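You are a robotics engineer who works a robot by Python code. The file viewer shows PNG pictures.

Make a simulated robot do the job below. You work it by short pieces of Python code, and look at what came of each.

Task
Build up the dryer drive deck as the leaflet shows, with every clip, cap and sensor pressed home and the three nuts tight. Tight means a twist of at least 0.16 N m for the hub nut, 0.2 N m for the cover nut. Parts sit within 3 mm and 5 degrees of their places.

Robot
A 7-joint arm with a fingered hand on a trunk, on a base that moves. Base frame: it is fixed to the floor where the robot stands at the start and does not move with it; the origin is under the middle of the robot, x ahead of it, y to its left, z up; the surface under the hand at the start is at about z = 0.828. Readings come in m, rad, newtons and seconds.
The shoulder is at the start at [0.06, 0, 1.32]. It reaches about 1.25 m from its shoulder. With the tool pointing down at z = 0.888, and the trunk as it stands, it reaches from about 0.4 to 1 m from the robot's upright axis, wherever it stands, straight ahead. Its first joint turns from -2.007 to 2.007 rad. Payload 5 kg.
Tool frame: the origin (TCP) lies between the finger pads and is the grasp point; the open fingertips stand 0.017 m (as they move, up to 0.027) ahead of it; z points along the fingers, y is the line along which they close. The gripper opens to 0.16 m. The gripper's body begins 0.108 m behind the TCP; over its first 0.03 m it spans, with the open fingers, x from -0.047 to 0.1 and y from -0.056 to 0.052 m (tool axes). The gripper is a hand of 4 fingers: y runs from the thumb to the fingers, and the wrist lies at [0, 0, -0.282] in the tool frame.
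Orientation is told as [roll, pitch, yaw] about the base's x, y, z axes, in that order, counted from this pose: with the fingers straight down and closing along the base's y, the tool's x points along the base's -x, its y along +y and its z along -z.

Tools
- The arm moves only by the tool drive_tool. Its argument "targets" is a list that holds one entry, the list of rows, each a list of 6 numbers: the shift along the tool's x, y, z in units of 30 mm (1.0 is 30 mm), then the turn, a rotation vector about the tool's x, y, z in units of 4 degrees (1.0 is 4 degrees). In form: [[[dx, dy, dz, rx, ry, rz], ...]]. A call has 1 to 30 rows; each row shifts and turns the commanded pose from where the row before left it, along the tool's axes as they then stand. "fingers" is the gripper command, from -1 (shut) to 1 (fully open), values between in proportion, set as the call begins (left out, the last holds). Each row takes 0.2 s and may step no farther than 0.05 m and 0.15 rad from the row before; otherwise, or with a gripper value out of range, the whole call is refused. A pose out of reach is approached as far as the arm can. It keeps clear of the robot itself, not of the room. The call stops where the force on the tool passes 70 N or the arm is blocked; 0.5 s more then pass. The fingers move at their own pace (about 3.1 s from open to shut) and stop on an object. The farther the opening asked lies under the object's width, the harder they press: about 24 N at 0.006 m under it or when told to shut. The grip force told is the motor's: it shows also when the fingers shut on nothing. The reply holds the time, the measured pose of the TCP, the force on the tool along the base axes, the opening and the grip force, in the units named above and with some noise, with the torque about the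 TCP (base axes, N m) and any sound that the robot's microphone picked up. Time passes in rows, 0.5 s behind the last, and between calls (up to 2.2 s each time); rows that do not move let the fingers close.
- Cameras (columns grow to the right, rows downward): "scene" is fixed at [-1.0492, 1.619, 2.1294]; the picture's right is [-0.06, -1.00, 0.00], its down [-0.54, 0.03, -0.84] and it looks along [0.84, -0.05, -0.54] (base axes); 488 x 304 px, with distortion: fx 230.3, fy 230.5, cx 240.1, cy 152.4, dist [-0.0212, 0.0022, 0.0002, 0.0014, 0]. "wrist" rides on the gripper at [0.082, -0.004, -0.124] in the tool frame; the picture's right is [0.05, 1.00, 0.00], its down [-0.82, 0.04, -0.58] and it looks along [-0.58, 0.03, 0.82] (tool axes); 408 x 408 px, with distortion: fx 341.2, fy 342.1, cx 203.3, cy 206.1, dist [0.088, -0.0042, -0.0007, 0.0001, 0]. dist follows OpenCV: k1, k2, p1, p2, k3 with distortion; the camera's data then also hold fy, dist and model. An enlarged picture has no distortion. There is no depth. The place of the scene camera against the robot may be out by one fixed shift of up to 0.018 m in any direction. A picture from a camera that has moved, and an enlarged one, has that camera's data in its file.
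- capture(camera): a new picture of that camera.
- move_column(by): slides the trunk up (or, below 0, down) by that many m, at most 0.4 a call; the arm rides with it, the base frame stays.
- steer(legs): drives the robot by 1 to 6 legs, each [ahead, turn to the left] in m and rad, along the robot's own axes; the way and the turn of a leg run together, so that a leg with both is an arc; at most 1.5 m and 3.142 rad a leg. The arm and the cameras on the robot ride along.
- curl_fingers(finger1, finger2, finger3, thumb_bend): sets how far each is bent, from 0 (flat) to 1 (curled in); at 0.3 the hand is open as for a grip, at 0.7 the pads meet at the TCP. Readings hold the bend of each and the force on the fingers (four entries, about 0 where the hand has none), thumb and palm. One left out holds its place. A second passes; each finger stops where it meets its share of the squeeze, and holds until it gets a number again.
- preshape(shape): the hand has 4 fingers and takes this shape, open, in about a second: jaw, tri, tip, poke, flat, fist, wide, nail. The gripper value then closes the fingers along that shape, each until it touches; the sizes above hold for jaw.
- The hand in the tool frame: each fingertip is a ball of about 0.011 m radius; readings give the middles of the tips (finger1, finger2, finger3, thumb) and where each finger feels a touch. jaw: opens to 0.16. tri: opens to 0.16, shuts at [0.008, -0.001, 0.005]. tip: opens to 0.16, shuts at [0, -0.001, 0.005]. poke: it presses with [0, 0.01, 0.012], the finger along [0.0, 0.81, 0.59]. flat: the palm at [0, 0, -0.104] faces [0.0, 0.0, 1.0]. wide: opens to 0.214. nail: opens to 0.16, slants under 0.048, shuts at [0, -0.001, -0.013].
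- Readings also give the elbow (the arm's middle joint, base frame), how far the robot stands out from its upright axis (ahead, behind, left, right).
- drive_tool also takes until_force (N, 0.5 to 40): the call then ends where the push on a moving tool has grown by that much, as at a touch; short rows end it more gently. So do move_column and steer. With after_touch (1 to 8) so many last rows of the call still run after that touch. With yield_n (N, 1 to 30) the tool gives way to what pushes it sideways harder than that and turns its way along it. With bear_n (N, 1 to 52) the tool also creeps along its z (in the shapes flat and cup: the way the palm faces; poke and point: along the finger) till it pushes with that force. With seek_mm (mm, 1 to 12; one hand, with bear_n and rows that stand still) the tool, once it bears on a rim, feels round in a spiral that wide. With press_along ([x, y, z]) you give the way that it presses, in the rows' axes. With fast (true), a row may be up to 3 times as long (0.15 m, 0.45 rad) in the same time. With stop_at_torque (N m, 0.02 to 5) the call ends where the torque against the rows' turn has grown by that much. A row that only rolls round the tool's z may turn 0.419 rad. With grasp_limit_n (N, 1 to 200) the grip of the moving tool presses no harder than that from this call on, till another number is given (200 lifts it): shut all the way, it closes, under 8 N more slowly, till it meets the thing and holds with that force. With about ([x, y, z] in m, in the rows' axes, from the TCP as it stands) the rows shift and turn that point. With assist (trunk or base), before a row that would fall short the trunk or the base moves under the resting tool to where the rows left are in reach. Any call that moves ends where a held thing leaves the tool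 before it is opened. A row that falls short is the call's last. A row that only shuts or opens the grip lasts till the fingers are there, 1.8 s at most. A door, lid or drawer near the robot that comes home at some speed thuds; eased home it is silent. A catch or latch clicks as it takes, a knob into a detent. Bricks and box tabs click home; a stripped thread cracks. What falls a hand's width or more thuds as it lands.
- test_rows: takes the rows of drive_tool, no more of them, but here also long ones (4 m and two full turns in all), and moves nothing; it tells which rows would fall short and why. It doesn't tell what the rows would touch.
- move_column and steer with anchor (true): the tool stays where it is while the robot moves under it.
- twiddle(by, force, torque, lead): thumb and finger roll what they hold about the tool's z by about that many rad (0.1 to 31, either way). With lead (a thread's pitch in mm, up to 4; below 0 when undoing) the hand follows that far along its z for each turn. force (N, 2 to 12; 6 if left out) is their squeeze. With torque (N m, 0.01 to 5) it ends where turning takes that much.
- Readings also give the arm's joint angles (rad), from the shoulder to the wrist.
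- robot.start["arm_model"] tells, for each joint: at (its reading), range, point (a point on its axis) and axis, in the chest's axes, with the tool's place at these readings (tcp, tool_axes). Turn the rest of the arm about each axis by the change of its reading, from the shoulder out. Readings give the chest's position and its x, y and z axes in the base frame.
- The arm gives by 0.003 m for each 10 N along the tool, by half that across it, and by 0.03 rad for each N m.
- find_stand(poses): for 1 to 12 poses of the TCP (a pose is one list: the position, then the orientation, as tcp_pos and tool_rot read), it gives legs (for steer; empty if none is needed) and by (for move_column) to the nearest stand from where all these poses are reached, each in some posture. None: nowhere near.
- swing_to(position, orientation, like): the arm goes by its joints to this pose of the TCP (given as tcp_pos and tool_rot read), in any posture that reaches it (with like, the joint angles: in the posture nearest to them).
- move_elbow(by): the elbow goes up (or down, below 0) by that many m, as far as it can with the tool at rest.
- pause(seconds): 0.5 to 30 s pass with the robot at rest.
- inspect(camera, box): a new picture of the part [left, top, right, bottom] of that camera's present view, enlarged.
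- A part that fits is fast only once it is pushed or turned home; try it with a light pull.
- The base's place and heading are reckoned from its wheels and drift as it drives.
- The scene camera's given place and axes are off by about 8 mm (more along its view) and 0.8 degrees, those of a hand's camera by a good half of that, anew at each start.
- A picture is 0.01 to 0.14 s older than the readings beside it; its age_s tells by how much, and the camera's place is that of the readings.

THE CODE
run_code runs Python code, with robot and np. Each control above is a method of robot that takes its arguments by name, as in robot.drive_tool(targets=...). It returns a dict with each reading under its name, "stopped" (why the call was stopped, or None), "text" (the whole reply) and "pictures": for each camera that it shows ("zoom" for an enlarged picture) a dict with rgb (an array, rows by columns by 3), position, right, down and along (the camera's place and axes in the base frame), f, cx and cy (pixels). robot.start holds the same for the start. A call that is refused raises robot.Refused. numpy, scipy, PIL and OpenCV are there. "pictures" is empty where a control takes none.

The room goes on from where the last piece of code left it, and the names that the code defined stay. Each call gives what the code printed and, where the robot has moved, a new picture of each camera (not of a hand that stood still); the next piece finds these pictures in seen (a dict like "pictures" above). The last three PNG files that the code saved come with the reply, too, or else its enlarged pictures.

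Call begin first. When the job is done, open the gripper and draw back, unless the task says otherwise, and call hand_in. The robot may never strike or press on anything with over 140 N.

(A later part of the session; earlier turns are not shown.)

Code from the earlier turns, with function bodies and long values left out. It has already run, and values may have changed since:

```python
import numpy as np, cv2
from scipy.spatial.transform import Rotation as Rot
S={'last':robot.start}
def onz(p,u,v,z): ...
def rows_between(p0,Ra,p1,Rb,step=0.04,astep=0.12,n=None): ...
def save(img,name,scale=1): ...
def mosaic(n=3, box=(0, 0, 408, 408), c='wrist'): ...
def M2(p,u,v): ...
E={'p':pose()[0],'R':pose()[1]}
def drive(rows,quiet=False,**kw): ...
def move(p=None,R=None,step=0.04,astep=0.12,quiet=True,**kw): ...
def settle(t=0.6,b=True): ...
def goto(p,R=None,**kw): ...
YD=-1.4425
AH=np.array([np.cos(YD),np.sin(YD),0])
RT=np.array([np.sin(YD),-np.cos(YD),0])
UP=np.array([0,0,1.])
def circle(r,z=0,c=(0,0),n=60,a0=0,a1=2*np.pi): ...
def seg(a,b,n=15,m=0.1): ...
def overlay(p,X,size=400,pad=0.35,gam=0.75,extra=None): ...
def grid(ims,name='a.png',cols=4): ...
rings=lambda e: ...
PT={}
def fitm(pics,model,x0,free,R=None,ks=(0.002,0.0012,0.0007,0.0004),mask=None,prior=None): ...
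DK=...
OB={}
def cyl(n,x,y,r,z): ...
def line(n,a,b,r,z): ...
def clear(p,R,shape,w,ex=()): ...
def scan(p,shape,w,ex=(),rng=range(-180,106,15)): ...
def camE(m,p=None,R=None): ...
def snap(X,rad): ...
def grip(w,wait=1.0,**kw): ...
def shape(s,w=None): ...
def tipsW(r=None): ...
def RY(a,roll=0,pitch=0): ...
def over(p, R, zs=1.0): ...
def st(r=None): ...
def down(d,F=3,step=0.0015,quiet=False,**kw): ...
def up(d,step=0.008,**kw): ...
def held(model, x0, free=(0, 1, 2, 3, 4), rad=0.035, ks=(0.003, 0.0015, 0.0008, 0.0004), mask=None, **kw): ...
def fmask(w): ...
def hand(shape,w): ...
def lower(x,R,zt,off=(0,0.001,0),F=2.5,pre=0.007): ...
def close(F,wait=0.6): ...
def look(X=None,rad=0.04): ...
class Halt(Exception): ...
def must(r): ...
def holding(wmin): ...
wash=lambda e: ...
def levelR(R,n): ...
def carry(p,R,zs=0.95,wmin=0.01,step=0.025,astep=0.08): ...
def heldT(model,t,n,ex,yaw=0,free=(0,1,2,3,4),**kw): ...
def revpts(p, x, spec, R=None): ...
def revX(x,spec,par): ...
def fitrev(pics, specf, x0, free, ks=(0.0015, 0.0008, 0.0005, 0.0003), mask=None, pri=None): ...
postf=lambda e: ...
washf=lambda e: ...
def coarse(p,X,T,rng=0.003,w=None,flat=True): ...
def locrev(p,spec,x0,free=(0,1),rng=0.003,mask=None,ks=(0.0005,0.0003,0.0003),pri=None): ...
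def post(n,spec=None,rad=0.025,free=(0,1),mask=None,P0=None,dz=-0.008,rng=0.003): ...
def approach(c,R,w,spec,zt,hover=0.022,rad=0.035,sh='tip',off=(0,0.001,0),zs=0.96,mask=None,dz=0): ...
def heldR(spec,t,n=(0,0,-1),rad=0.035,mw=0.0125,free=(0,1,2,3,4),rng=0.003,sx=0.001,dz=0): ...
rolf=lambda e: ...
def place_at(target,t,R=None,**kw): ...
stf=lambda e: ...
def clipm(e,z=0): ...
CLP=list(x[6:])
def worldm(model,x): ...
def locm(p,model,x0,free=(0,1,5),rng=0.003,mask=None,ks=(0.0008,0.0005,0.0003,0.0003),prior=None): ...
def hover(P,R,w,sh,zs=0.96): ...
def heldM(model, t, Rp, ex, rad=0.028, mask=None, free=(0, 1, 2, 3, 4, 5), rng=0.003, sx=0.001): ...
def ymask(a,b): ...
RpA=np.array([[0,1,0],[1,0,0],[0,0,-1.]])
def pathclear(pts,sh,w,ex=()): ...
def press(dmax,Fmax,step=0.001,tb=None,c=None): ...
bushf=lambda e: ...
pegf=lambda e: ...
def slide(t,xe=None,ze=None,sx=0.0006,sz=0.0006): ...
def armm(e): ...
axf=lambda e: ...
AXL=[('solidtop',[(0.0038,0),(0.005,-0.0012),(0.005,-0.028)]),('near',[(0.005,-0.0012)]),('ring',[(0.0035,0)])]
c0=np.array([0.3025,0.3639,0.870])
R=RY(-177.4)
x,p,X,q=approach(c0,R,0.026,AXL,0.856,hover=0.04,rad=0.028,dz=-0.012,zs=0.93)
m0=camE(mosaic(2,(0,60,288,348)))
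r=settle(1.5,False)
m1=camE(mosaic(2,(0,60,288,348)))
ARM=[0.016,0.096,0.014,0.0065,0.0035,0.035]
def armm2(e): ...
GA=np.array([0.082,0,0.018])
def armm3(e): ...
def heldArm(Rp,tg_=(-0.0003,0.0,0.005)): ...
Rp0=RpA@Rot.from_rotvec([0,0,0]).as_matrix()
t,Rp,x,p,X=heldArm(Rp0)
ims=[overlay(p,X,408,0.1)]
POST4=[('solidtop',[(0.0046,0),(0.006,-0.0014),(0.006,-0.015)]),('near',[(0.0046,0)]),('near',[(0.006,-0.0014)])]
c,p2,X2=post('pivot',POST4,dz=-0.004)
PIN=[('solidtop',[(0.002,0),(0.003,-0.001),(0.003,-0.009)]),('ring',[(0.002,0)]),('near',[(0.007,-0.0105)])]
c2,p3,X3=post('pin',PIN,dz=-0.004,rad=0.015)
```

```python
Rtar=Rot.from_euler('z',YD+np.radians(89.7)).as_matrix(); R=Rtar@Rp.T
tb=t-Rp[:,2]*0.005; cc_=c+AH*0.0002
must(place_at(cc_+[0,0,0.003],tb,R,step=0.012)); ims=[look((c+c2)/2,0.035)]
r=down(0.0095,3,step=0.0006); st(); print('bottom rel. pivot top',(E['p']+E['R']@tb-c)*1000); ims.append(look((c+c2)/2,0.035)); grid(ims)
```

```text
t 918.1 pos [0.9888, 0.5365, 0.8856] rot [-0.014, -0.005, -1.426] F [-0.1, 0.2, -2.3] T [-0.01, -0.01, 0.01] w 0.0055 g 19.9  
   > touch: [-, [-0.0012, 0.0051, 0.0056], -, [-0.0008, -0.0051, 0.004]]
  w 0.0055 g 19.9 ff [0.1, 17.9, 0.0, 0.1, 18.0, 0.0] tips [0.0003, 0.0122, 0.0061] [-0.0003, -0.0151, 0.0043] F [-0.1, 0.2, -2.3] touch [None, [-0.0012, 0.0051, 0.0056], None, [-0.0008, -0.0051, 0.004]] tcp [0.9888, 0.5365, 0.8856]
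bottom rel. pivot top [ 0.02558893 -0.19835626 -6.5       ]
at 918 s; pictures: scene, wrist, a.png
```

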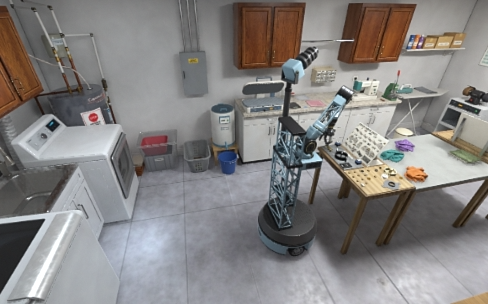

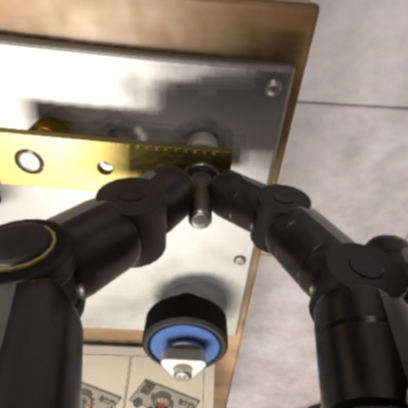

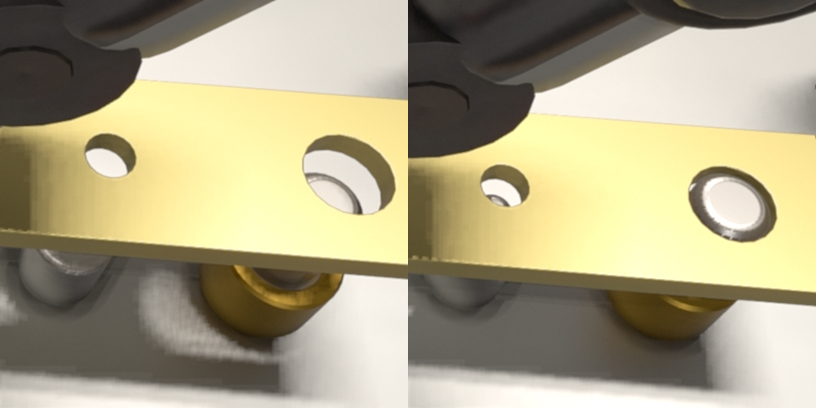

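```python
r=down(0.016,3,step=0.0007); st(); zb=(E['p']+E['R']@tb)[2]; print('bottom z',zb); ims=[look((c+c2)/2-[0,0,0.008],0.035)]
if zb<0.848:
    grip(0.03,1.0); must(up(0.05,0.012)); settle(); ims.append(look(c2-RT*0.005,0.065))
    line('Darm',(DK['pivot']+RT*0.002)[:2],(DK['pad'])[:2],.014,.851); cyl('Daxle',*DK['pad'][:2],.005,.888); cyl('Daxle',*DK['pad'][:2],.009,.854)
grid(ims)
```

```text
t 922.7 pos [0.9875, 0.5363, 0.8739] rot [-0.014, -0.005, -1.426] F [-0.3, -0.4, -0.9] T [0.0, -0.06, 0.04] w 0.0056 g 20.4 STOP stopped in row 20: the force on the tool changed by as much as was asked; the commanded pose now lies on the row's line, as far along as the tool got
   > touch: [-, [-0.0009, 0.005, 0.006], -, [-0.0011, -0.0052, 0.0041]]
   > stopped in row 20: the force on the tool changed by as much as was asked; the commanded pose now lies on the row's line, as far along as the tool got
  w 0.0056 g 20.4 ff [0.1, 18.5, 0.0, 0.0, 18.7, 0.0] tips [0.0003, 0.0122, 0.0061] [-0.0003, -0.0151, 0.0043] F [-0.3, -0.4, -0.9] touch [None, [-0.0009, 0.005, 0.006], None, [-0.0011, -0.0052, 0.0041]] tcp [0.9875, 0.5363, 0.8739]
bottom z 0.8461149479083634
at 927 s; pictures: scene, wrist, a.png
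```

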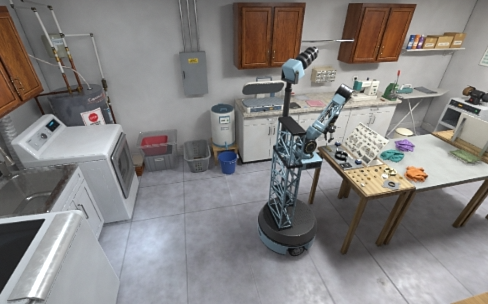

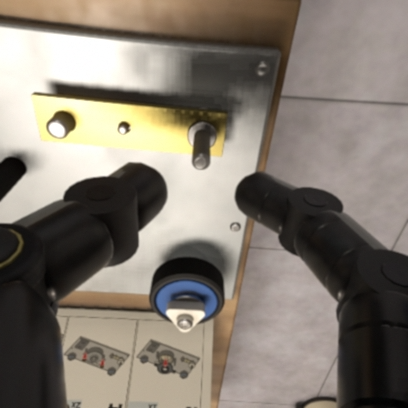

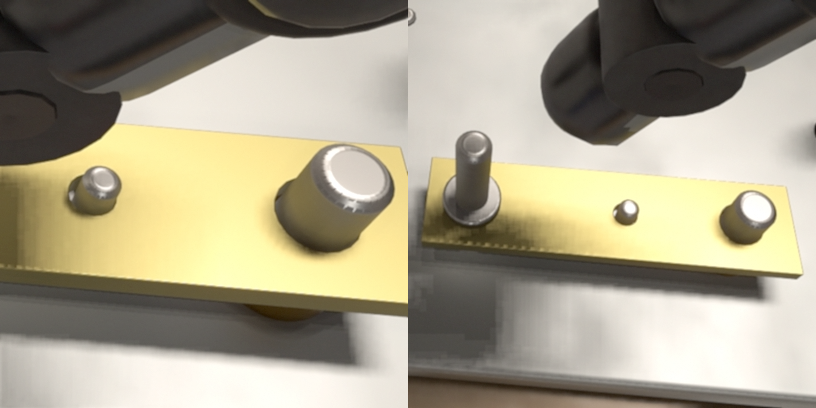

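```python
cT=PT['clipT'][:3]; grip(0.08,0); cv=[]
move([0.8,0.5,0.97],RY(0))
for yw,pt in((0,0),(-70,0),(-140,0)):
    R=RY(yw,pitch=pt); over(cT+[0,0,0.055]+R@[0.025,0,0],R,0.93); cv.append(snap(cT,0.036))
best=None
for rx,ry in((0.39,0.48),(0.2,0.45),(0.3,0.35)):
    x0=PT['clipT'].copy(); x0[3:5]=rx,ry
    x,X,q=fitm(cv,clipm,x0,[0,1,2,3,4,5],ks=(0.002,0.001,0.0006,0.0004))
    if best is None or q[0]>best[2][0]: best=(x,X,q)
x,X,q=best; print(x.round(4),np.degrees(x[5]-YD),q); xT=x
grid([overlay(v,X,500,0.6) for v in cv])
```

```text
[ 0.4971  0.3612  0.841   0.4631  0.5554 -1.7226  0.01    0.0062  0.0159] -16.046406753760653 (0.74, 215)
at 944 s; pictures: scene, wrist, a.png
```

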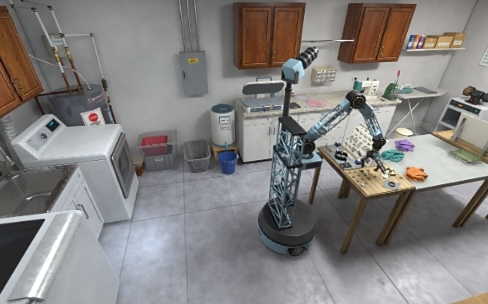

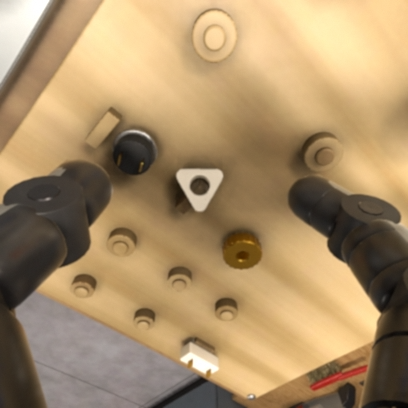

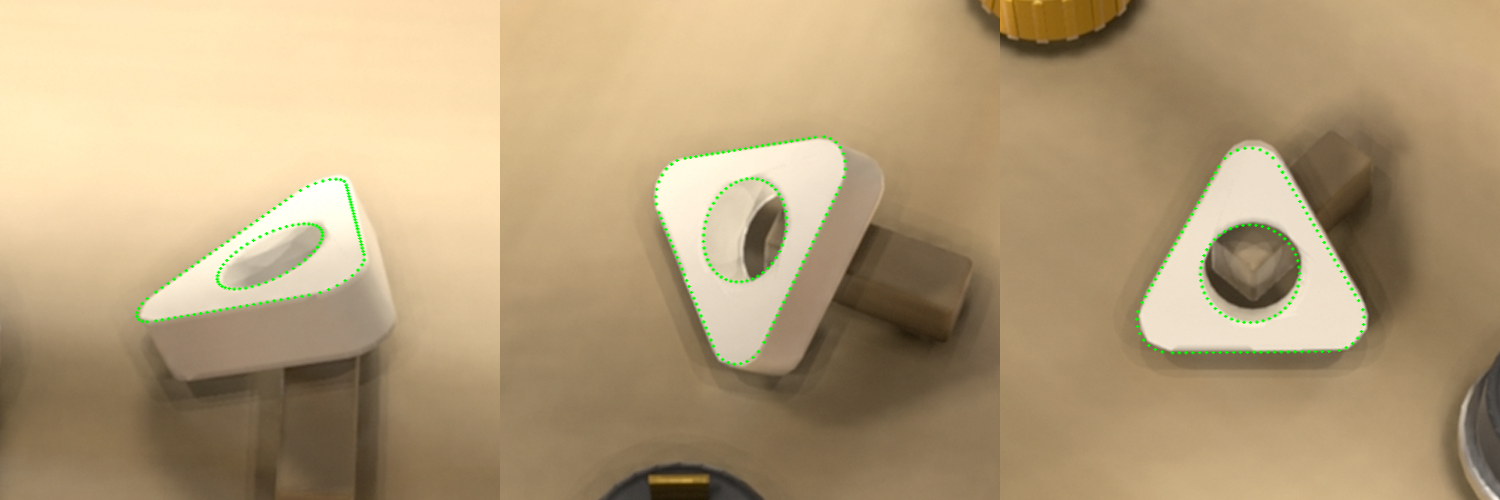

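```python
Mx=Rot.from_rotvec([xT[3],xT[4],0]).as_matrix(); nT=Mx[:,2]; dh=np.r_[nT[:2]/np.linalg.norm(nT[:2]),0]; print(nT,dh)
IDLE=[(.116,-.008),(.109,-.003)]
for tx,ty in[(0.515,0.340),(0.505,0.330),(0.495,0.330),(0.51,0.315),(0.485,0.335)]:
    print((tx,ty),[(yw,clear(np.array([tx,ty,0.827]),RY(yw,1),'nail',0.034,('clipT',))) for yw in(-47,73,-167)])
IDLE=[(.122,-.013)]
B0=xT[:3]+nT*0.0085
for yw in(-70,-47,-25):
  for w in(0.04,0.06,0.08):
    R=RY(yw);tp=np.array([0,w/2+.0105,.006])
    print(yw,w,[clear(b-R@tp,R,'tip',w,('clipT','blk2')) for b in(B0,np.array([0.515,0.345,0.844]),np.array([0.50,0.33,0.844]))])
```

```text
[ 0.50822042 -0.42374888  0.74976589] [ 0.76804892 -0.64039117  0.        ]
(0.515, 0.34) [(-47, (-10.6, 'blk2', 'thumb')), (73, (-8.5, 'stat', 'f2')), (-167, (-0.7, 'blk1', 'thumb'))]
(0.505, 0.33) [(-47, (-2.8, 'peg_rol1', 'f2')), (73, (-12.0, 'peg_red2', 'f1')), (-167, (0.3, 'cover', 'f1'))]
(0.495, 0.33) [(-47, (-10.8, 'hub', 'f3')), (73, (-12.0, 'peg_red1', 'f3')), (-167, (-4.6, 'cover', 'f1'))]
(0.51, 0.315) [(-47, (-1.1, 'leaflet', 'f1')), (73, (-12.0, 'peg_red2', 'f1')), (-167, (-6.8, 'peg_rol2', 'f2'))]
(0.485, 0.335) [(-47, (-12.0, 'hub', 'f3')), (73, (-9.5, 'blk2', 'f2')), (-167, (-6.9, 'cover', 'f1'))]
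-70 0.04 [(12.1, 'peg_red2', 'thumb'), (10.1, 'hub', 'f3'), (12.2, 'nut1', 'thumb')]
-70 0.06 [(6.9, 'peg_st1', 'thumb'), (4.5, 'peg_red2', 'thumb'), (14.3, 'nut1', 'thumb')]
-70 0.08 [(6.5, 'peg_st1', 'thumb'), (4.9, 'peg_red2', 'thumb'), (-1.2, 'peg_st1', 'thumb')]
-47 0.04 [(5.1, 'nut1', 'thumb'), (7.5, 'nut1', 'thumb'), (-7.7, 'nut1', 'thumb')]
-47 0.06 [(3.3, 'peg_st1', 'thumb'), (3.1, 'nut1', 'thumb'), (-9.1, 'nut1', 'thumb')]
-47 0.08 [(1.9, 'peg_st1', 'thumb'), (0.9, 'peg_st1', 'thumb'), (0.1, 'nut1', 'thumb')]
-25 0.04 [(-5.7, 'nut1', 'thumb'), (-3.3, 'nut1', 'thumb'), (-0.4, 'nut1', 'thumb')]
-25 0.06 [(-5.5, 'nut1', 'thumb'), (-9.1, 'nut1', 'thumb'), (-2.3, 'nut1', 'thumb')]
-25 0.08 [(9.6, 'nut1', 'thumb'), (-6.9, 'nut1', 'thumb'), (9.3, 'nut1', 'thumb')]
at 944 s; pictures: none, as the robot has not moved
```

```python
w=0.05;R=RY(-70);tp=np.array([0,w/2+.0105,.006]);P=B0-R@tp
hover([P[0],P[1],P[2]+0.025],R,w,'tip',0.92); tp=np.array(S['last']['fingertips'][1]); print(tp)
P=B0-R@tp; move([P[0],P[1],P[2]+0.008]); r=down(0.012,1.8,step=0.0006); st(); print('ball',tipsW()[1],B0)
ims=[look(xT[:3],0.04)]
rows=rows_between(E['p'],R,E['p']+dh*0.016,R,0.001)
r=drive(rows,bear_n=2); st(); print('ball',tipsW()[1]); ims.append(look(xT[:3]+dh*0.012,0.04)); grid(ims)
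```

```text
[0.0001 0.0356 0.0063]
t 954.9 pos [0.4843, 0.3881, 0.8555] rot [0.001, -0.004, -2.662] F [-0.4, 0.6, 1.1] T [0.0, 0.0, 0.03] w 0.0494 g 0.3 STOP stopped in row 13: the force on the tool changed by as much as was asked; the commanded pose now lies on the row's line, as far along as the tool got
   > touch: [-, [-0.0042, 0.0332, 0.0159], -, -]
   > stopped in row 13: the force on the tool changed by as much as was asked; the commanded pose now lies on the row's line, as far along as the tool got
  w 0.0494 g 0.3 ff [0.0, 1.3, 0.0, 0.1, 0.0, 0.0] tips [0.0001, 0.0356, 0.0063] [-0.0004, -0.0371, 0.004] F [-0.4, 0.6, 1.1] touch [None, [-0.0042, 0.0332, 0.0159], None, None] tcp [0.4843, 0.3881, 0.8555]
ball [0.50075833 0.35653486 0.84918924] [0.50139552 0.35763256 0.84741738]
t 958.5 pos [0.4974, 0.3797, 0.8483] rot [-0.001, -0.004, -2.663] F [0.4, 0.1, -0.2] T [0.01, 0.02, 0.03] w 0.049 g 0.1  
  w 0.049 g 0.1 ff [0.0, 0.0, 0.1, 0.0, 0.0, 0.0] tips [-0.0006, 0.0357, 0.0073] [-0.0004, -0.0371, 0.004] F [0.4, 0.1, -0.2] touch None tcp [0.4974, 0.3797, 0.8483]
ball [0.51328159 0.34772377 0.84099005]
at 958 s; pictures: scene, wrist, a.png
```

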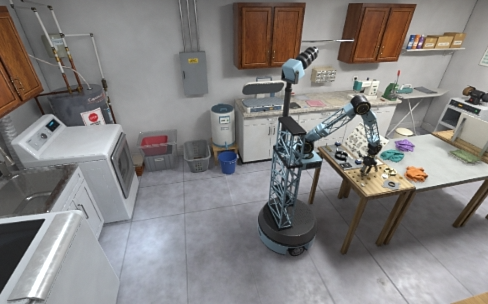

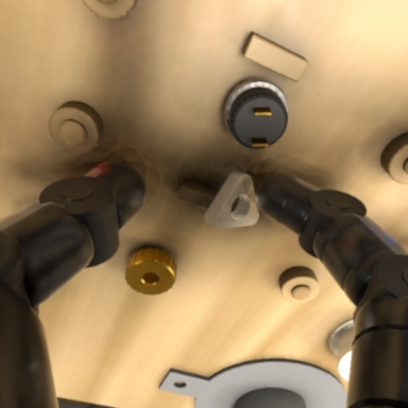

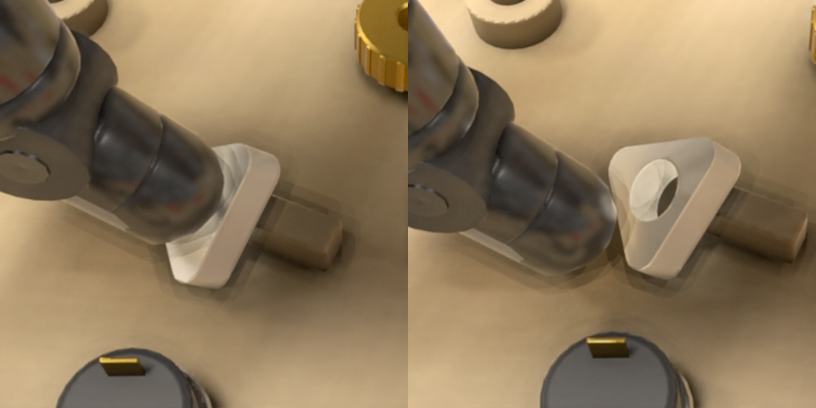

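```python
must(up(0.04,0.01)); settle(); p=snap(xT[:3],0.036)
x,X,q=locm(p,clipm,xT,(0,1,3,4,5),ks=(0.0015,0.001,0.0005,0.0003)); print(x.round(4),q); ims=[overlay(p,X,408,0.6)]
w=0.064; tp=np.array([0,w/2+.0105,.006]); B0=np.array([0.5045,0.3875,0.8425]); dv_=np.array([-0.08,-1,0]);dv_/=np.linalg.norm(dv_)
for yw in(70,83,95): R=RY(yw); print(yw,[clear(b-R@tp,R,'tip',w,('clipT',)) for b in(B0,B0+dv_*0.03)])
grid(ims)
```

```text
[ 0.4983  0.3594  0.841   0.4611  0.4726 -1.8168  0.01    0.0062  0.0159] (0.94, 108)
70 [(0.4, 'peg_rol2', 'thumb'), (-0.1, 'blk2', 'f2')]
83 [(2.4, 'blk2', 'f2'), (-0.2, 'blk2', 'f2')]
95 [(2.3, 'blk2', 'f2'), (-0.3, 'blk2', 'f2')]
at 961 s; pictures: scene, wrist, a.png
```

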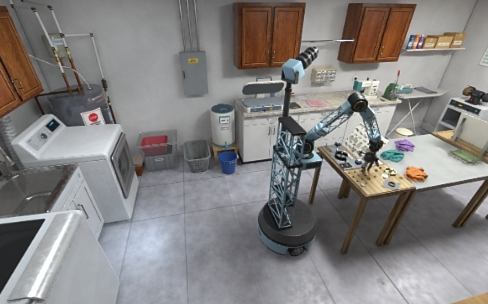

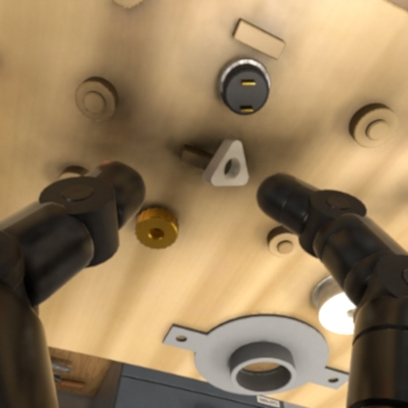

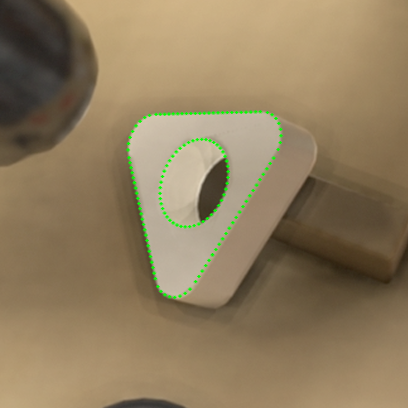

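```python
R=RY(83); P=B0-R@tp; hover([P[0],P[1],P[2]+0.03],R,w,'tip',0.92)
must(down(0.03,2.5,step=0.002,quiet=True)); st(); ims=[look(xT[:3],0.04)]
dv_=np.array([-0.03,-1,0])
r=drive(rows_between(E['p'],R,E['p']+dv_*0.014,R,0.001),until_force=3); ims.append(look(xT[:3],0.04))
if not r['stopped']: r=drive(rows_between(E['p'],R,E['p']+dv_*0.012,R,0.001),until_force=3); settle(0.5,False); ims.append(look(xT[:3]+dv_*0.015,0.04))
grid(ims)
```

```text
w 0.0628 g 0.0 ff [0.0, 0.1, 0.0, 0.0, 0.0, 0.0] tips [0.0003, 0.0426, 0.0067] [0.0, -0.0441, 0.0039] F [-0.3, -0.2, -0.7] touch None tcp [0.503, 0.3433, 0.8482]
t 977.1 pos [0.5043, 0.3288, 0.8488] rot [0.0, 0.004, 0.004] F [-0.5, -0.4, -0.6] T [0.0, 0.05, 0.03] w 0.0629 g 0.1  
t 980.1 pos [0.5047, 0.3195, 0.8476] rot [0.0, 0.004, 0.004] F [0.4, -1.0, -0.1] T [-0.01, -0.03, -0.01] w 0.0632 g 0.0  
   > touch: [-, [0.009, 0.0438, 0.0108], -, -]
at 981 s; pictures: scene, wrist, a.png
```

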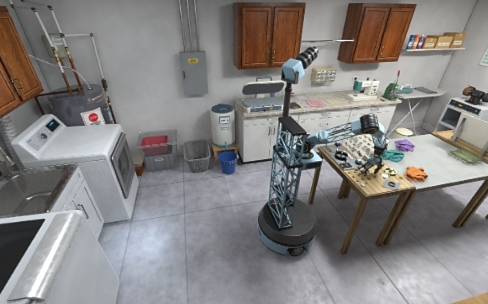

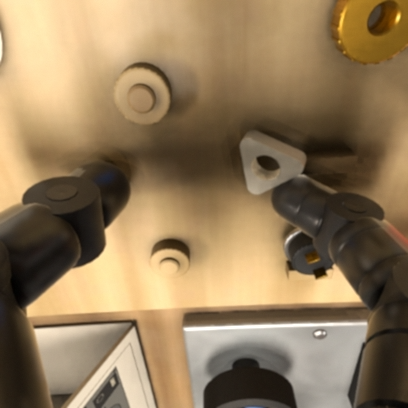

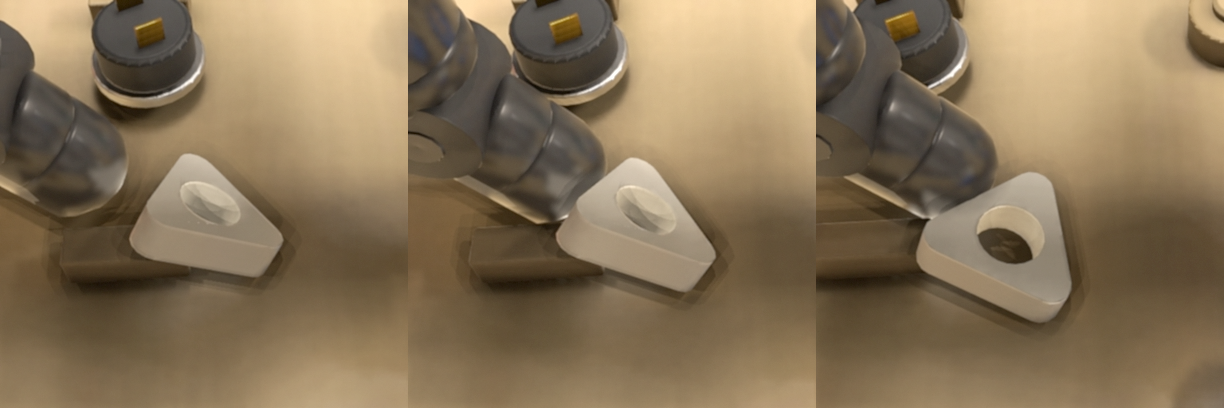

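```python
pl=snap(xT[:3]+dv_*0.015,0.04); c0=onz(pl,*M2(pl,1010-816,233),0.836); print(c0)
move(E['p']+[0.003,0.002,0]); must(up(0.04,0.01)); goto([c0[0],c0[1],0.895],RY(83)); p=snap(c0,0.03); best=None
for yw in range(0,120,12):
    x,X,q=locm(p,clipm,[*c0,0,0,YD+np.radians(yw),*CLP],ks=(0.0015,0.0008,0.0004,0.0003))
    if best is None or q[0]*q[1]>best[2][0]*best[2][1]: best=(x,X,q)
x,X,q=fitm([p],clipm,best[0],(0,1,3,4,5),ks=(0.0008,0.0004,0.0003)); ap=np.degrees(x[5]-YD); print(x[:5],ap,q); PT['clipT']=x; grid([overlay(p,X,500,0.8)])
IDLE=[(.116,-.008),(.109,-.003)]; OB['clipT']=[(x[0],x[1],.016,.836)]
for k in range(6):
    yw=(ap-90+60*k+260)%360-260; R=RY(yw,1); sg=1 if k%2==0 else -1
    P=x[:3]+R@[0,0.002+0.003*sg,0]; print(round(yw),'finger on apex' if sg>0 else 'thumb on apex',clear(np.array([P[0],P[1],0.827]),R,'nail',0.033,('clipT',)))
```

```text
[0.49293376 0.34741544 0.836     ]
[0.49306828 0.34700767 0.836      0.31913714 0.07865584] 70.17460261920402 (0.9, 78)
-20 finger on apex (-10.4, 'DpostR', 'f1')
40 thumb on apex (-12.2, 'stat', 'f2')
-260 finger on apex (-9.5, 'blk2', 'f2')
-200 thumb on apex (-3.4, 'nut1', 'f2')
-140 finger on apex (-14.3, 'stat', 'thumb')
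-80 thumb on apex (-11.2, 'hub', 'f1')
at 984 s; pictures: scene, wrist, a.png
```

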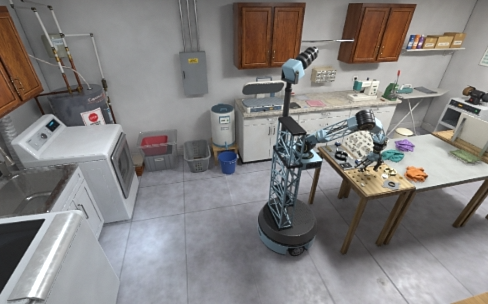

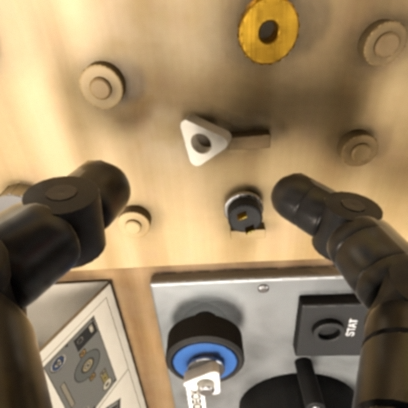

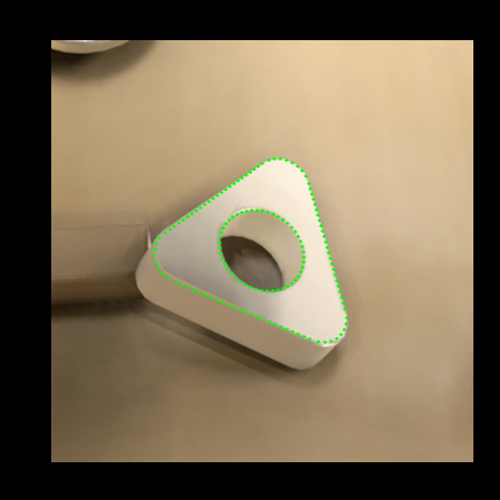

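```python
OBs=dict(OB); OB.pop('clipT')
res_=[]
for tx in np.arange(0.38,0.56,0.01):
  for ty in np.arange(0.25,0.355,0.01):
    for k in range(6):
        yw=(ap-90+60*k+260)%360-260; R=RY(yw,1); sg=1 if k%2==0 else -1
        P=np.array([tx,ty,0])+R@[0,0.002+0.003*sg,0]; c_=clear(np.array([P[0],P[1],0.827]),R,'nail',0.034)
        if c_[0]>1.5: res_.append((round(np.hypot(tx-.492,ty-.347),3),round(tx,3),round(ty,3),round(yw),sg,c_))
res_.sort()
for a in res_[:25]: print(a)
```

```text
(np.float64(0.011), np.float64(0.5), np.float64(0.34), -200, -1, (2.1, 'peg_rol1', 'thumb'))
(np.float64(0.019), np.float64(0.51), np.float64(0.34), -200, -1, (3.0, 'peg_rol1', 'thumb'))
(np.float64(0.021), np.float64(0.48), np.float64(0.33), -200, -1, (3.5, 'peg_rol1', 'thumb'))
(np.float64(0.021), np.float64(0.48), np.float64(0.33), -20, 1, (5.6, 'peg_rol1', 'f2'))
(np.float64(0.028), np.float64(0.47), np.float64(0.33), -200, -1, (6.7, 'cover', 'f1'))
(np.float64(0.028), np.float64(0.47), np.float64(0.33), -20, 1, (8.5, 'nut1', 'thumb'))
(np.float64(0.03), np.float64(0.48), np.float64(0.32), -20, 1, (2.6, 'peg_rol1', 'f2'))
(np.float64(0.033), np.float64(0.46), np.float64(0.34), -200, -1, (3.1, 'nut1', 'f2'))
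(np.float64(0.035), np.float64(0.47), np.float64(0.32), -20, 1, (11.4, 'peg_rol1', 'f2'))
(np.float64(0.036), np.float64(0.46), np.float64(0.33), -200, -1, (2.1, 'cover', 'f1'))
(np.float64(0.036), np.float64(0.46), np.float64(0.33), -20, 1, (9.6, 'peg_rol1', 'f3'))
(np.float64(0.039), np.float64(0.48), np.float64(0.31), -20, 1, (2.3, 'peg_rol2', 'thumb'))
(np.float64(0.042), np.float64(0.46), np.float64(0.32), -20, 1, (9.2, 'peg_rol1', 'f1'))
(np.float64(0.043), np.float64(0.45), np.float64(0.34), -200, -1, (5.8, 'nut1', 'f2'))
(np.float64(0.043), np.float64(0.47), np.float64(0.31), -20, 1, (7.9, 'peg_rol2', 'thumb'))
(np.float64(0.045), np.float64(0.45), np.float64(0.33), -20, 1, (7.9, 'peg_rol1', 'f3'))
(np.float64(0.049), np.float64(0.46), np.float64(0.31), -20, 1, (3.2, 'hub', 'f3'))
(np.float64(0.049), np.float64(0.48), np.float64(0.3), -260, 1, (2.9, 'peg_red2', 'f3'))
(np.float64(0.05), np.float64(0.45), np.float64(0.32), -20, 1, (2.5, 'peg_rol1', 'f1'))
(np.float64(0.052), np.float64(0.44), np.float64(0.34), -200, -1, (8.2, 'cover', 'f1'))
(np.float64(0.052), np.float64(0.44), np.float64(0.35), -200, -1, (3.1, 'nut1', 'f2'))
(np.float64(0.052), np.float64(0.47), np.float64(0.3), -20, 1, (1.6, 'peg_rol2', 'thumb'))
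(np.float64(0.055), np.float64(0.44), np.float64(0.33), -20, 1, (8.8, 'peg_rol1', 'f1'))
(np.float64(0.061), np.float64(0.47), np.float64(0.29), -260, 1, (3.3, 'peg_st1', 'f3'))
(np.float64(0.062), np.float64(0.43), np.float64(0.34), -200, -1, (10.7, 'cover', 'f1'))
at 984 s; pictures: none, as the robot has not moved
```

```python
IDLE=[(.122,-.013)]
x=PT['clipT'].copy(); o,d_=np.array(p['position']),x[:3]-p['position']; cS=o+d_*(0.8385-o[2])/d_[2]; print(cS)
B0=cS+[0,-0.002,0.008]; B1=np.array([0.489,0.336,0.8445]); B2=np.array([0.468,0.326,0.8445])
res_=[]
for yw in range(-120,101,20):
  for w in(0.04,0.055,0.07):
    R=RY(yw,-4);tp=np.array([0,w/2+.0105,.006])
    res_.append((min(clear(b-R@tp,R,'tip',w)for b in(B0,B1,(B1+B2)/2,B2)),yw,w))
res_.sort(reverse=True); print(res_[:5])
_,yw,w=res_[0]; R=RY(yw,-4); tp=np.array([0,w/2+.0105,.006]); P=B0-R@tp
hover([P[0],P[1],P[2]+0.025],R,w,'tip',0.91)
move(P+[0,0,0.006]); r=down(0.012,2.5,step=0.0006); st(); print('ball',tipsW()[1],B0); ims=[look(cS,0.04)]
r=drive([[0]*6]*5,bear_n=3); st(); print('ball',tipsW()[1])
r=drive(rows_between(E['p'],E['R'],E['p']+[B1[0]-B0[0],B1[1]-B0[1],0],E['R'],0.0005),bear_n=3); st(); print('ball',tipsW()[1]); ims.append(look(cS,0.04)); grid(ims)
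```

```text
[0.49193133 0.3469442  0.8385    ]
[((6.6, 'blk2', 'f2'), -20, 0.07), ((5.8, 'blk2', 'f2'), 100, 0.07), ((5.5, 'blk2', 'f2'), 100, 0.055), ((5.2, 'blk2', 'f2'), 100, 0.04), ((5.2, 'blk2', 'f2'), 80, 0.04)]
t 993.6 pos [0.4476, 0.354, 0.8585] rot [-0.065, 0.003, -1.79] F [-0.1, -0.3, 0.6] T [0.0, -0.07, 0.02] w 0.0692 g 0.0 STOP stopped in row 6: the force on the tool changed by as much as was asked; the commanded pose now lies on the row's line, as far along as the tool got
   > touch: [-, [-0.0038, 0.0458, 0.0188], -, -]
   > stopped in row 6: the force on the tool changed by as much as was asked; the commanded pose now lies on the row's line, as far along as the tool got
  w 0.0692 g 0.0 ff [0.1, 0.7, 0.1, 0.0, 0.0, 0.1] tips [-0.0004, 0.0445, 0.0066] [-0.0001, -0.0471, 0.0042] F [-0.1, -0.3, 0.6] touch [None, [-0.0038, 0.0458, 0.0188], None, None] tcp [0.4476, 0.354, 0.8585]
ball [0.49037737 0.34398963 0.84881191] [0.49193133 0.3449442  0.8465    ]
t 994.8 pos [0.4479, 0.3537, 0.858] rot [-0.068, 0.002, -1.79] F [0.5, 0.2, 2.8] T [-0.03, -0.14, 0.03] w 0.0693 g 0.1  
   > mean force: [-0.07, 0.58, 2.24]
   > touch: [-, [-0.0038, 0.0465, 0.0178], -, -]
  w 0.0693 g 0.1 ff [0.0, 3.4, 0.1, 0.1, 0.0, 0.0] tips [-0.0002, 0.0452, 0.0062] [-0.0001, -0.0471, 0.0042] F [-0.07, 0.58, 2.24] touch [None, [-0.0038, 0.0465, 0.0178], None, None] tcp [0.4479, 0.3537, 0.858]
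ball [0.49142974 0.34372575 0.84866211]
t 998.8 pos [0.4452, 0.3455, 0.8579] rot [-0.068, 0.004, -1.788] F [1.0, 0.3, 2.6] T [0.02, -0.14, 0.04] w 0.0703 g 0.0  
   > touch: [-, [0.0016, 0.0449, 0.0156], -, -]
  w 0.0703 g 0.0 ff [0.0, 3.6, 0.0, 0.0, 0.0, 0.0] tips [0.0001, 0.0463, 0.0064] [-0.0001, -0.0471, 0.0042] F [1.0, 0.3, 2.6] touch [None, [0.0016, 0.0449, 0.0156], None, None] tcp [0.4452, 0.3455, 0.8579]
ball [0.48985251 0.33558123 0.84828587]
at 999 s; pictures: scene, wrist, a.png
```

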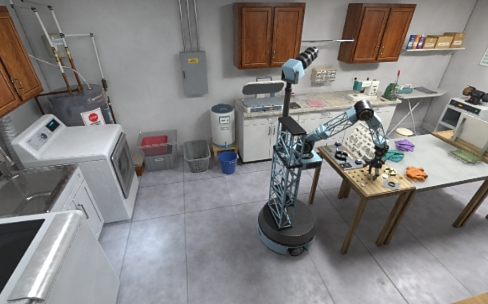

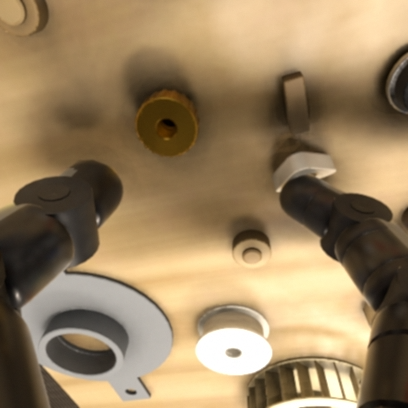

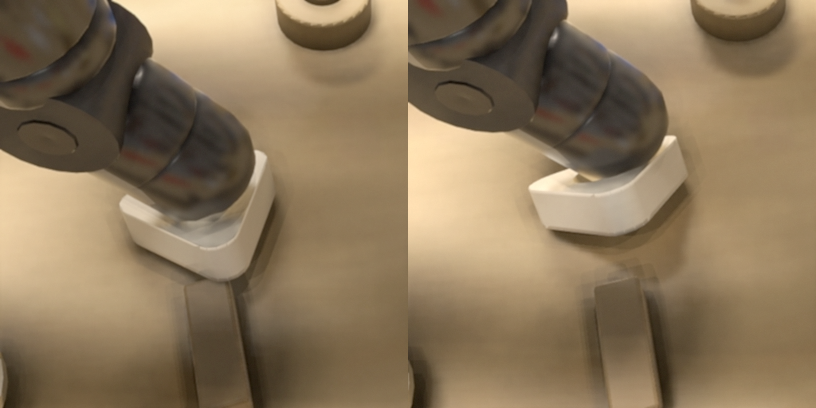

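```python
move(E['p']+[0.0003,0.003,0.001],step=0.001); must(up(0.004,0.001)); must(up(0.03,0.01)); 
c0=np.array([0.490,0.339,0.836]); goto([c0[0],c0[1],0.895],RY(-20)); p=snap(c0,0.032)
def findclip(p,c0,rng=0.006):
    best=None
    for yw in range(0,120,10):
        x,X,q=locm(p,clipm,[*c0,0,0,YD+np.radians(yw),*CLP],rng=rng,ks=(0.0015,0.0008,0.0004,0.0003))
        if best is None or q[0]*q[1]>best[2][0]*best[2][1]: best=(x,X,q)
    return best
x,X,q=findclip(p,c0); ap=np.degrees(x[5]-YD); print(x[:5],ap,q); PT['clipT']=x; grid([overlay(p,X,500,0.6)])
IDLE=[(.116,-.008),(.109,-.003)]
for k in range(6):
    yw=(ap-90+60*k+260)%360-260; R=RY(yw,1); sg=1 if k%2==0 else -1
    P=x[:3]+R@[0,0.002+0.003*sg,0]; print(round(yw),'finger on apex' if sg>0 else 'thumb on apex',[clear(np.array([P[0],P[1],0.827]),RY(yw+d,1),'nail',0.033,('clipT',)) for d in(-5,0,5)])
```

```text
[0.48934905 0.3460949  0.836      0.         0.        ] 68.95902531965558 (0.88, 41)
-21 finger on apex [(-8.8, 'nut1', 'thumb'), (-7.1, 'nut1', 'thumb'), (-8.0, 'DpostR', 'f1')]
39 thumb on apex [(-12.2, 'stat', 'f2'), (-12.0, 'peg_red1', 'f1'), (-8.2, 'peg_red1', 'f1')]
99 finger on apex [(-9.5, 'blk2', 'f2'), (-8.0, 'blk2', 'f2'), (-5.9, 'blk2', 'f2')]
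-201 thumb on apex [(-8.1, 'peg_st2', 'f3'), (-4.6, 'nut1', 'f2'), (-1.9, 'nut1', 'f2')]
-141 finger on apex [(-14.3, 'stat', 'thumb'), (-13.3, 'stat', 'thumb'), (-12.0, 'pul', 'f1')]
-81 thumb on apex [(-12.0, 'hub', 'f1'), (-12.0, 'hub', 'f1'), (-7.8, 'blk2', 'thumb')]
at 1004 s; pictures: scene, wrist, a.png
```

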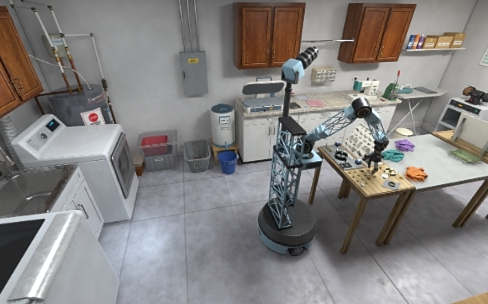

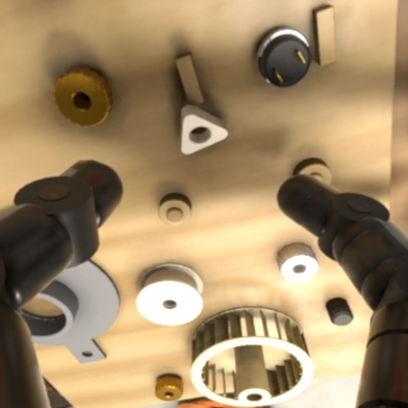

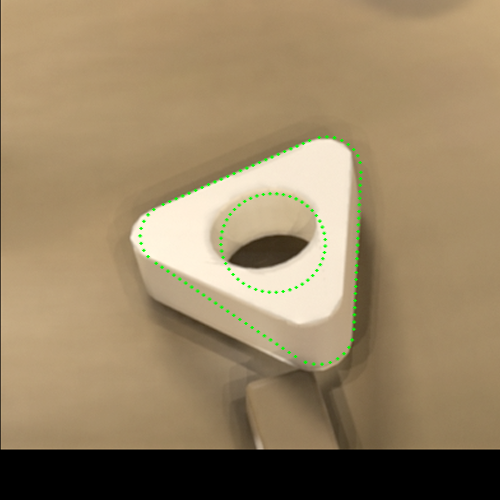

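```python
IDLE=[(.122,-.013)]
x,X,q=fitm([p],clipm,[0.4905,0.3455,0.8385,0.3,0.08,YD+np.radians(70),*CLP],(0,1,3,4,5),ks=(0.002,0.001,0.0005,0.0003)); print(x[:5],np.degrees(x[5]-YD),q)
a_=x[5]+np.radians(60); dn=np.array([np.cos(a_),np.sin(a_),0]); cS=x[:3].copy()
B0=cS+dn*0.0245; B0[2]=0.8415; L=0.034
res_=[]
for yw in range(-140,101,15):
  for w in(0.04,0.06,0.08,0.1):
    R=RY(yw,-3);tp=np.array([0,w/2+.0105,.006])
    res_.append((min(clear(B0-dn*s_-R@tp,R,'tip',w,('blk2',))for s_ in np.linspace(0,L,4)),yw,w))
res_.sort(reverse=True); print(B0,dn,res_[:8])
```

```text
[0.49041639 0.34517355 0.8385     0.35937246 0.10784055] 69.31255516260197 (0.91, 97)
[0.50723033 0.36299324 0.8415    ] [0.68628319 0.72733443 0.        ] [((6.6, 'peg_rol2', 'f1'), -140, 0.1), ((6.0, 'stat', 'f2'), 85, 0.06), ((5.9, 'pul', 'thumb'), 85, 0.08), ((5.7, 'peg_st1', 'thumb'), -65, 0.1), ((5.7, 'blk1', 'thumb'), -140, 0.08), ((5.5, 'peg_st1', 'f1'), 85, 0.04), ((4.7, 'peg_red2', 'f3'), 100, 0.06), ((4.3, 'peg1', 'thumb'), -95, 0.1)]
at 1004 s; pictures: none, as the robot has not moved
```

```python
w=0.06;R=RY(85,-3);tp=np.array([0,w/2+.0105,.006]); P=B0-R@tp; hover([P[0],P[1],P[2]+0.03],R,w,'tip',0.91)
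r=down(0.03,2.5,step=0.002,quiet=True); st(); ims=[look(cS,0.04)]
for k in range(2):
    r=drive(rows_between(E['p'],R,E['p']-dn*0.016,R,0.001),until_force=3,quiet=True); ims.append(look(cS-dn*0.012*(k+1),0.04))
    if r['stopped']: break
move(E['p']+dn*0.003); must(up(0.04,0.01)); settle(); ims.append(look(cS-dn*0.025,0.04)); grid(ims)
```

```text
w 0.0596 g 0.1 ff [0.0, 0.1, 0.0, 0.0, 0.0, 0.0] tips [-0.0002, 0.0399, 0.0061] [-0.0003, -0.0429, 0.0045] F [-0.5, -0.8, 0.5] touch None tcp [0.5095, 0.3219, 0.8498]
t 1017.2 pos [0.5033, 0.3159, 0.85] rot [-0.048, -0.001, 0.033] F [0.7, -0.3, -0.1] T [0.01, 0.0, -0.08] w 0.0596 g 0.0 STOP stopped in row 11: the force on the tool changed by as much as was asked; the commanded pose now lies on the row's line, as far along as the tool got
   > touch: [-, [0.0054, 0.0481, 0.011], -, -]
   > stopped in row 11: the force on the tool changed by as much as was asked; the commanded pose now lies on the row's line, as far along as the tool got
at 1020 s; pictures: scene, wrist, a.png
```

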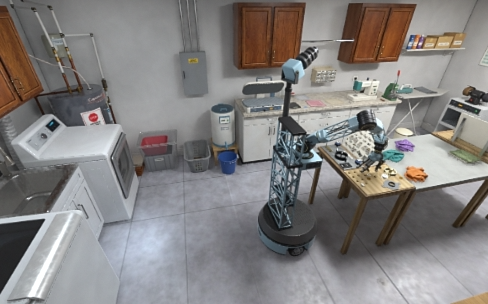

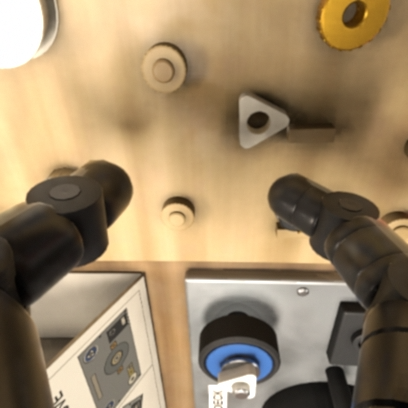

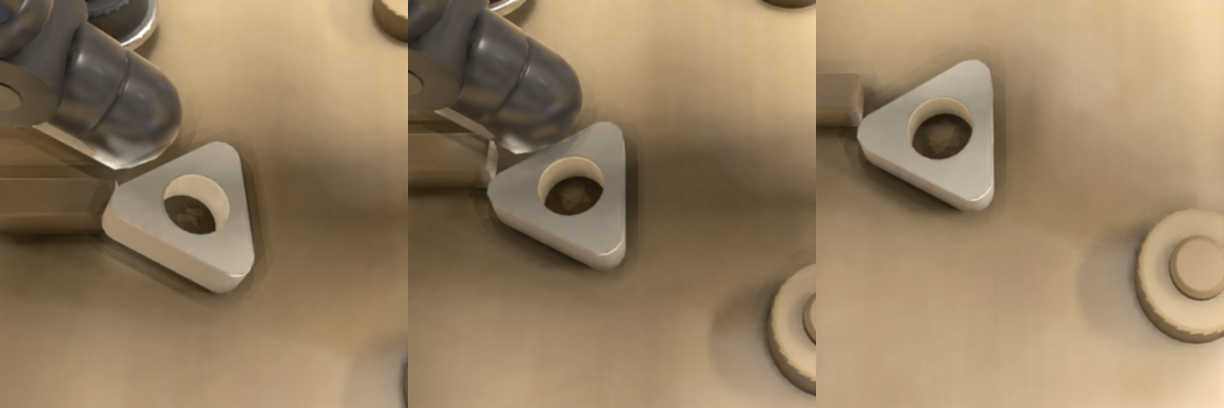

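```python
pl=snap(cS-dn*0.025,0.04); c0=onz(pl,*M2(pl,940-816,128),0.836); p=snap(c0,0.03)
x,X,q=findclip(p,c0,0.003); ap=np.degrees(x[5]-YD); print(x[:5],ap,q); PT['clipT']=x; grid([overlay(p,X,400,0.4)])
IDLE=[(.116,-.008),(.109,-.003)]
res_=[]
for tx in np.arange(-0.04,0.031,0.005):
  for ty in np.arange(-0.04,0.001,0.005):
    for k in range(6):
        yw=(ap-90+60*k+260)%360-260; R=RY(yw,1); sg=1 if k%2==0 else -1
        if not(-40<yw<0 or -220<yw<-180 or yw<-240 or yw>80): continue
        P=x[:3]+[tx,ty,0]+R@[0,0.002+0.003*sg,0]; c_=clear(np.array([P[0],P[1],0.827]),R,'nail',0.033)
        if c_[0]>2 or abs(tx)+abs(ty)<1e-6: res_.append((round(float(np.hypot(tx,ty)),3),round(float(tx),3),round(float(ty),3),round(yw),sg,c_))
res_.sort()
for a in res_[:18]: print(a)
```

```text
[0.4873644  0.34454002 0.836      0.         0.        ] 62.92751924615106 (0.72, 87)
(0.0, -0.0, -0.0, -207, -1, (-8.4, 'peg_st2', 'f3'))
(0.0, -0.0, -0.0, -27, 1, (-8.8, 'nut1', 'thumb'))
(0.0, -0.0, -0.0, 93, 1, (-9.0, 'blk2', 'f2'))
(0.018, -0.01, -0.015, -207, -1, (3.9, 'nut1', 'f2'))
(0.021, -0.015, -0.015, -207, -1, (4.8, 'nut1', 'f2'))
(0.021, -0.015, -0.015, -27, 1, (2.6, 'nut1', 'thumb'))
(0.021, -0.005, -0.02, -27, 1, (2.4, 'peg_rol1', 'f2'))
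(0.022, -0.01, -0.02, -207, -1, (4.6, 'peg_rol1', 'thumb'))
(0.022, -0.01, -0.02, -27, 1, (6.5, 'nut1', 'thumb'))
(0.025, -0.02, -0.015, -207, -1, (6.1, 'nut1', 'f2'))
(0.025, -0.02, -0.015, -27, 1, (4.0, 'nut1', 'thumb'))
(0.025, -0.015, -0.02, -207, -1, (9.2, 'peg_rol1', 'thumb'))
(0.025, -0.015, -0.02, -27, 1, (7.2, 'nut1', 'thumb'))
(0.025, -0.005, -0.025, -27, 1, (2.7, 'peg_rol1', 'f2'))
(0.025, 0.025, -0.0, 93, 1, (2.3, 'blk2', 'f2'))
(0.027, -0.025, -0.01, -207, -1, (3.1, 'nut1', 'f2'))
(0.027, -0.01, -0.025, -207, -1, (4.9, 'peg_rol1', 'thumb'))
(0.027, -0.01, -0.025, -27, 1, (6.9, 'peg_rol1', 'f2'))
at 1020 s; pictures: a.png
```

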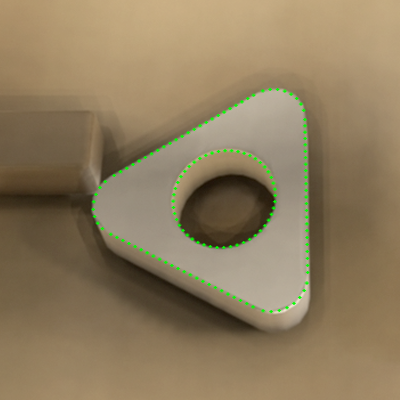

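```python
IDLE=[(.122,-.013)]
B0=x[:3]+[0,0,0.0085]; Dv=np.array([-0.016,-0.022,0]); res_=[]
for yw in range(-60,101,20):
  for w in(0.04,0.055,0.07):
    R=RY(yw,-3);tp=np.array([0,w/2+.0105,.006])
    res_.append((min(clear(B0+Dv*s_-R@tp,R,'tip',w)for s_ in(0,.5,1)),yw,w))
res_.sort(reverse=True); print(res_[:4])
_,yw,w=res_[0]; R=RY(yw,-3); tp=np.array([0,w/2+.0105,.006]); P=B0-R@tp
hover([P[0],P[1],P[2]+0.025],R,w,'tip',0.90)
p=snap(x[:3],0.028); x2,X,q=locm(p,clipm,x); print((x2-x)[:3],q)
if q[0]>0.7 and q[1]>40: P=P+(x2-x)[:3]
move(P+[0,0,0.007]); r=down(0.011,2,step=0.0006,quiet=True); st(); print('ball',tipsW()[1],B0); ims=[look(x[:3],0.04)]
r=drive(rows_between(E['p'],R,E['p']+Dv,R,0.001),until_force=4); st(); ims.append(look(x[:3]+Dv,0.04))
must(up(0.004,0.001)); must(up(0.04,0.01)); c0=x[:3]+Dv; goto([c0[0],c0[1],0.895]); p=snap(c0,0.035)
x,X,q=findclip(p,c0,0.008); ap=np.degrees(x[5]-YD); print(x[:5],ap,q); PT['clipT']=x; ims.append(overlay(p,X,408,0.6)); grid(ims)
IDLE=[(.116,-.008),(.109,-.003)]
for k in range(6):
    yw=(ap-90+60*k+260)%360-260; R=RY(yw,1); sg=1 if k%2==0 else -1
    P=x[:3]+R@[0,0.002+0.003*sg,0]; print(round(yw),'finger on apex' if sg>0 else 'thumb on apex',[clear(np.array([P[0],P[1],0.827]),RY(yw+d,1),'nail',0.033,('clipT',)) for d in(-5,0,5)])
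```

```text
[((6.0, 'blk2', 'f2'), -40, 0.07), ((5.9, 'blk2', 'f2'), -20, 0.07), ((4.9, 'blk2', 'f2'), 100, 0.07), ((4.7, 'blk2', 'f2'), 100, 0.055)]
[-0.00138624 -0.00060921  0.        ] (0.81, 93)
t 1029.5 pos [0.4484, 0.3669, 0.8548] rot [-0.049, 0.004, -2.136] F [-0.4, -0.4, 1.0] T [-0.04, 0.01, 0.01] w 0.0699 g 0.1 STOP stopped in row 7: the force on the tool changed by as much as was asked; the commanded pose now lies on the row's line, as far along as the tool got
   > touch: [-, [-0.0054, 0.0459, 0.0189], -, -]
   > stopped in row 7: the force on the tool changed by as much as was asked; the commanded pose now lies on the row's line, as far along as the tool got
  w 0.0699 g 0.1 ff [0.1, 0.8, 0.1, 0.1, 0.0, 0.0] tips [-0.0006, 0.0452, 0.0059] [0.0007, -0.0475, 0.0057] F [-0.4, -0.4, 1.0] touch [None, [-0.0054, 0.0459, 0.0189], None, None] tcp [0.4484, 0.3669, 0.8548]
ball [0.48585384 0.34224305 0.84658693] [0.4873644  0.34454002 0.8445    ]
t 1035.5 pos [0.4295, 0.3473, 0.857] rot [-0.052, 0.006, -2.135] F [-0.5, 0.4, 0.2] T [-0.02, -0.02, 0.01] w 0.07 g 0.0  
   > touch: [-, [-0.0031, 0.0457, 0.0191], -, -]
  w 0.07 g 0.0 ff [0.0, 0.5, 0.0, 0.0, 0.0, 0.1] tips [-0.0006, 0.0452, 0.0059] [0.0007, -0.0475, 0.0057] F [-0.5, 0.4, 0.2] touch [None, [-0.0031, 0.0457, 0.0191], None, None] tcp [0.4295, 0.3473, 0.857]
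[0.47568497 0.32758574 0.836      0.         0.        ] 62.59285870794654 (0.91, 120)
-27 finger on apex [(-0.8, 'nut1', 'thumb'), (3.5, 'nut1', 'thumb'), (8.0, 'nut1', 'thumb')]
33 thumb on apex [(0.4, 'peg_rol2', 'thumb'), (-3.4, 'peg_red1', 'f1'), (-6.2, 'peg_red1', 'f1')]
93 finger on apex [(-12.0, 'peg_red2', 'f3'), (-11.7, 'peg_red2', 'f3'), (-3.2, 'peg_red2', 'f3')]
-207 thumb on apex [(-0.6, 'peg_st2', 'f3'), (5.7, 'nut1', 'f2'), (6.1, 'peg_rol1', 'thumb')]
-147 finger on apex [(-12.0, 'cover', 'f1'), (-12.0, 'cover', 'f3'), (-12.0, 'cover', 'f3')]
-87 thumb on apex [(-12.0, 'pul', 'f3'), (-12.0, 'pul', 'f3'), (-12.0, 'hub', 'f1')]
at 1040 s; pictures: scene, wrist, a.png
```

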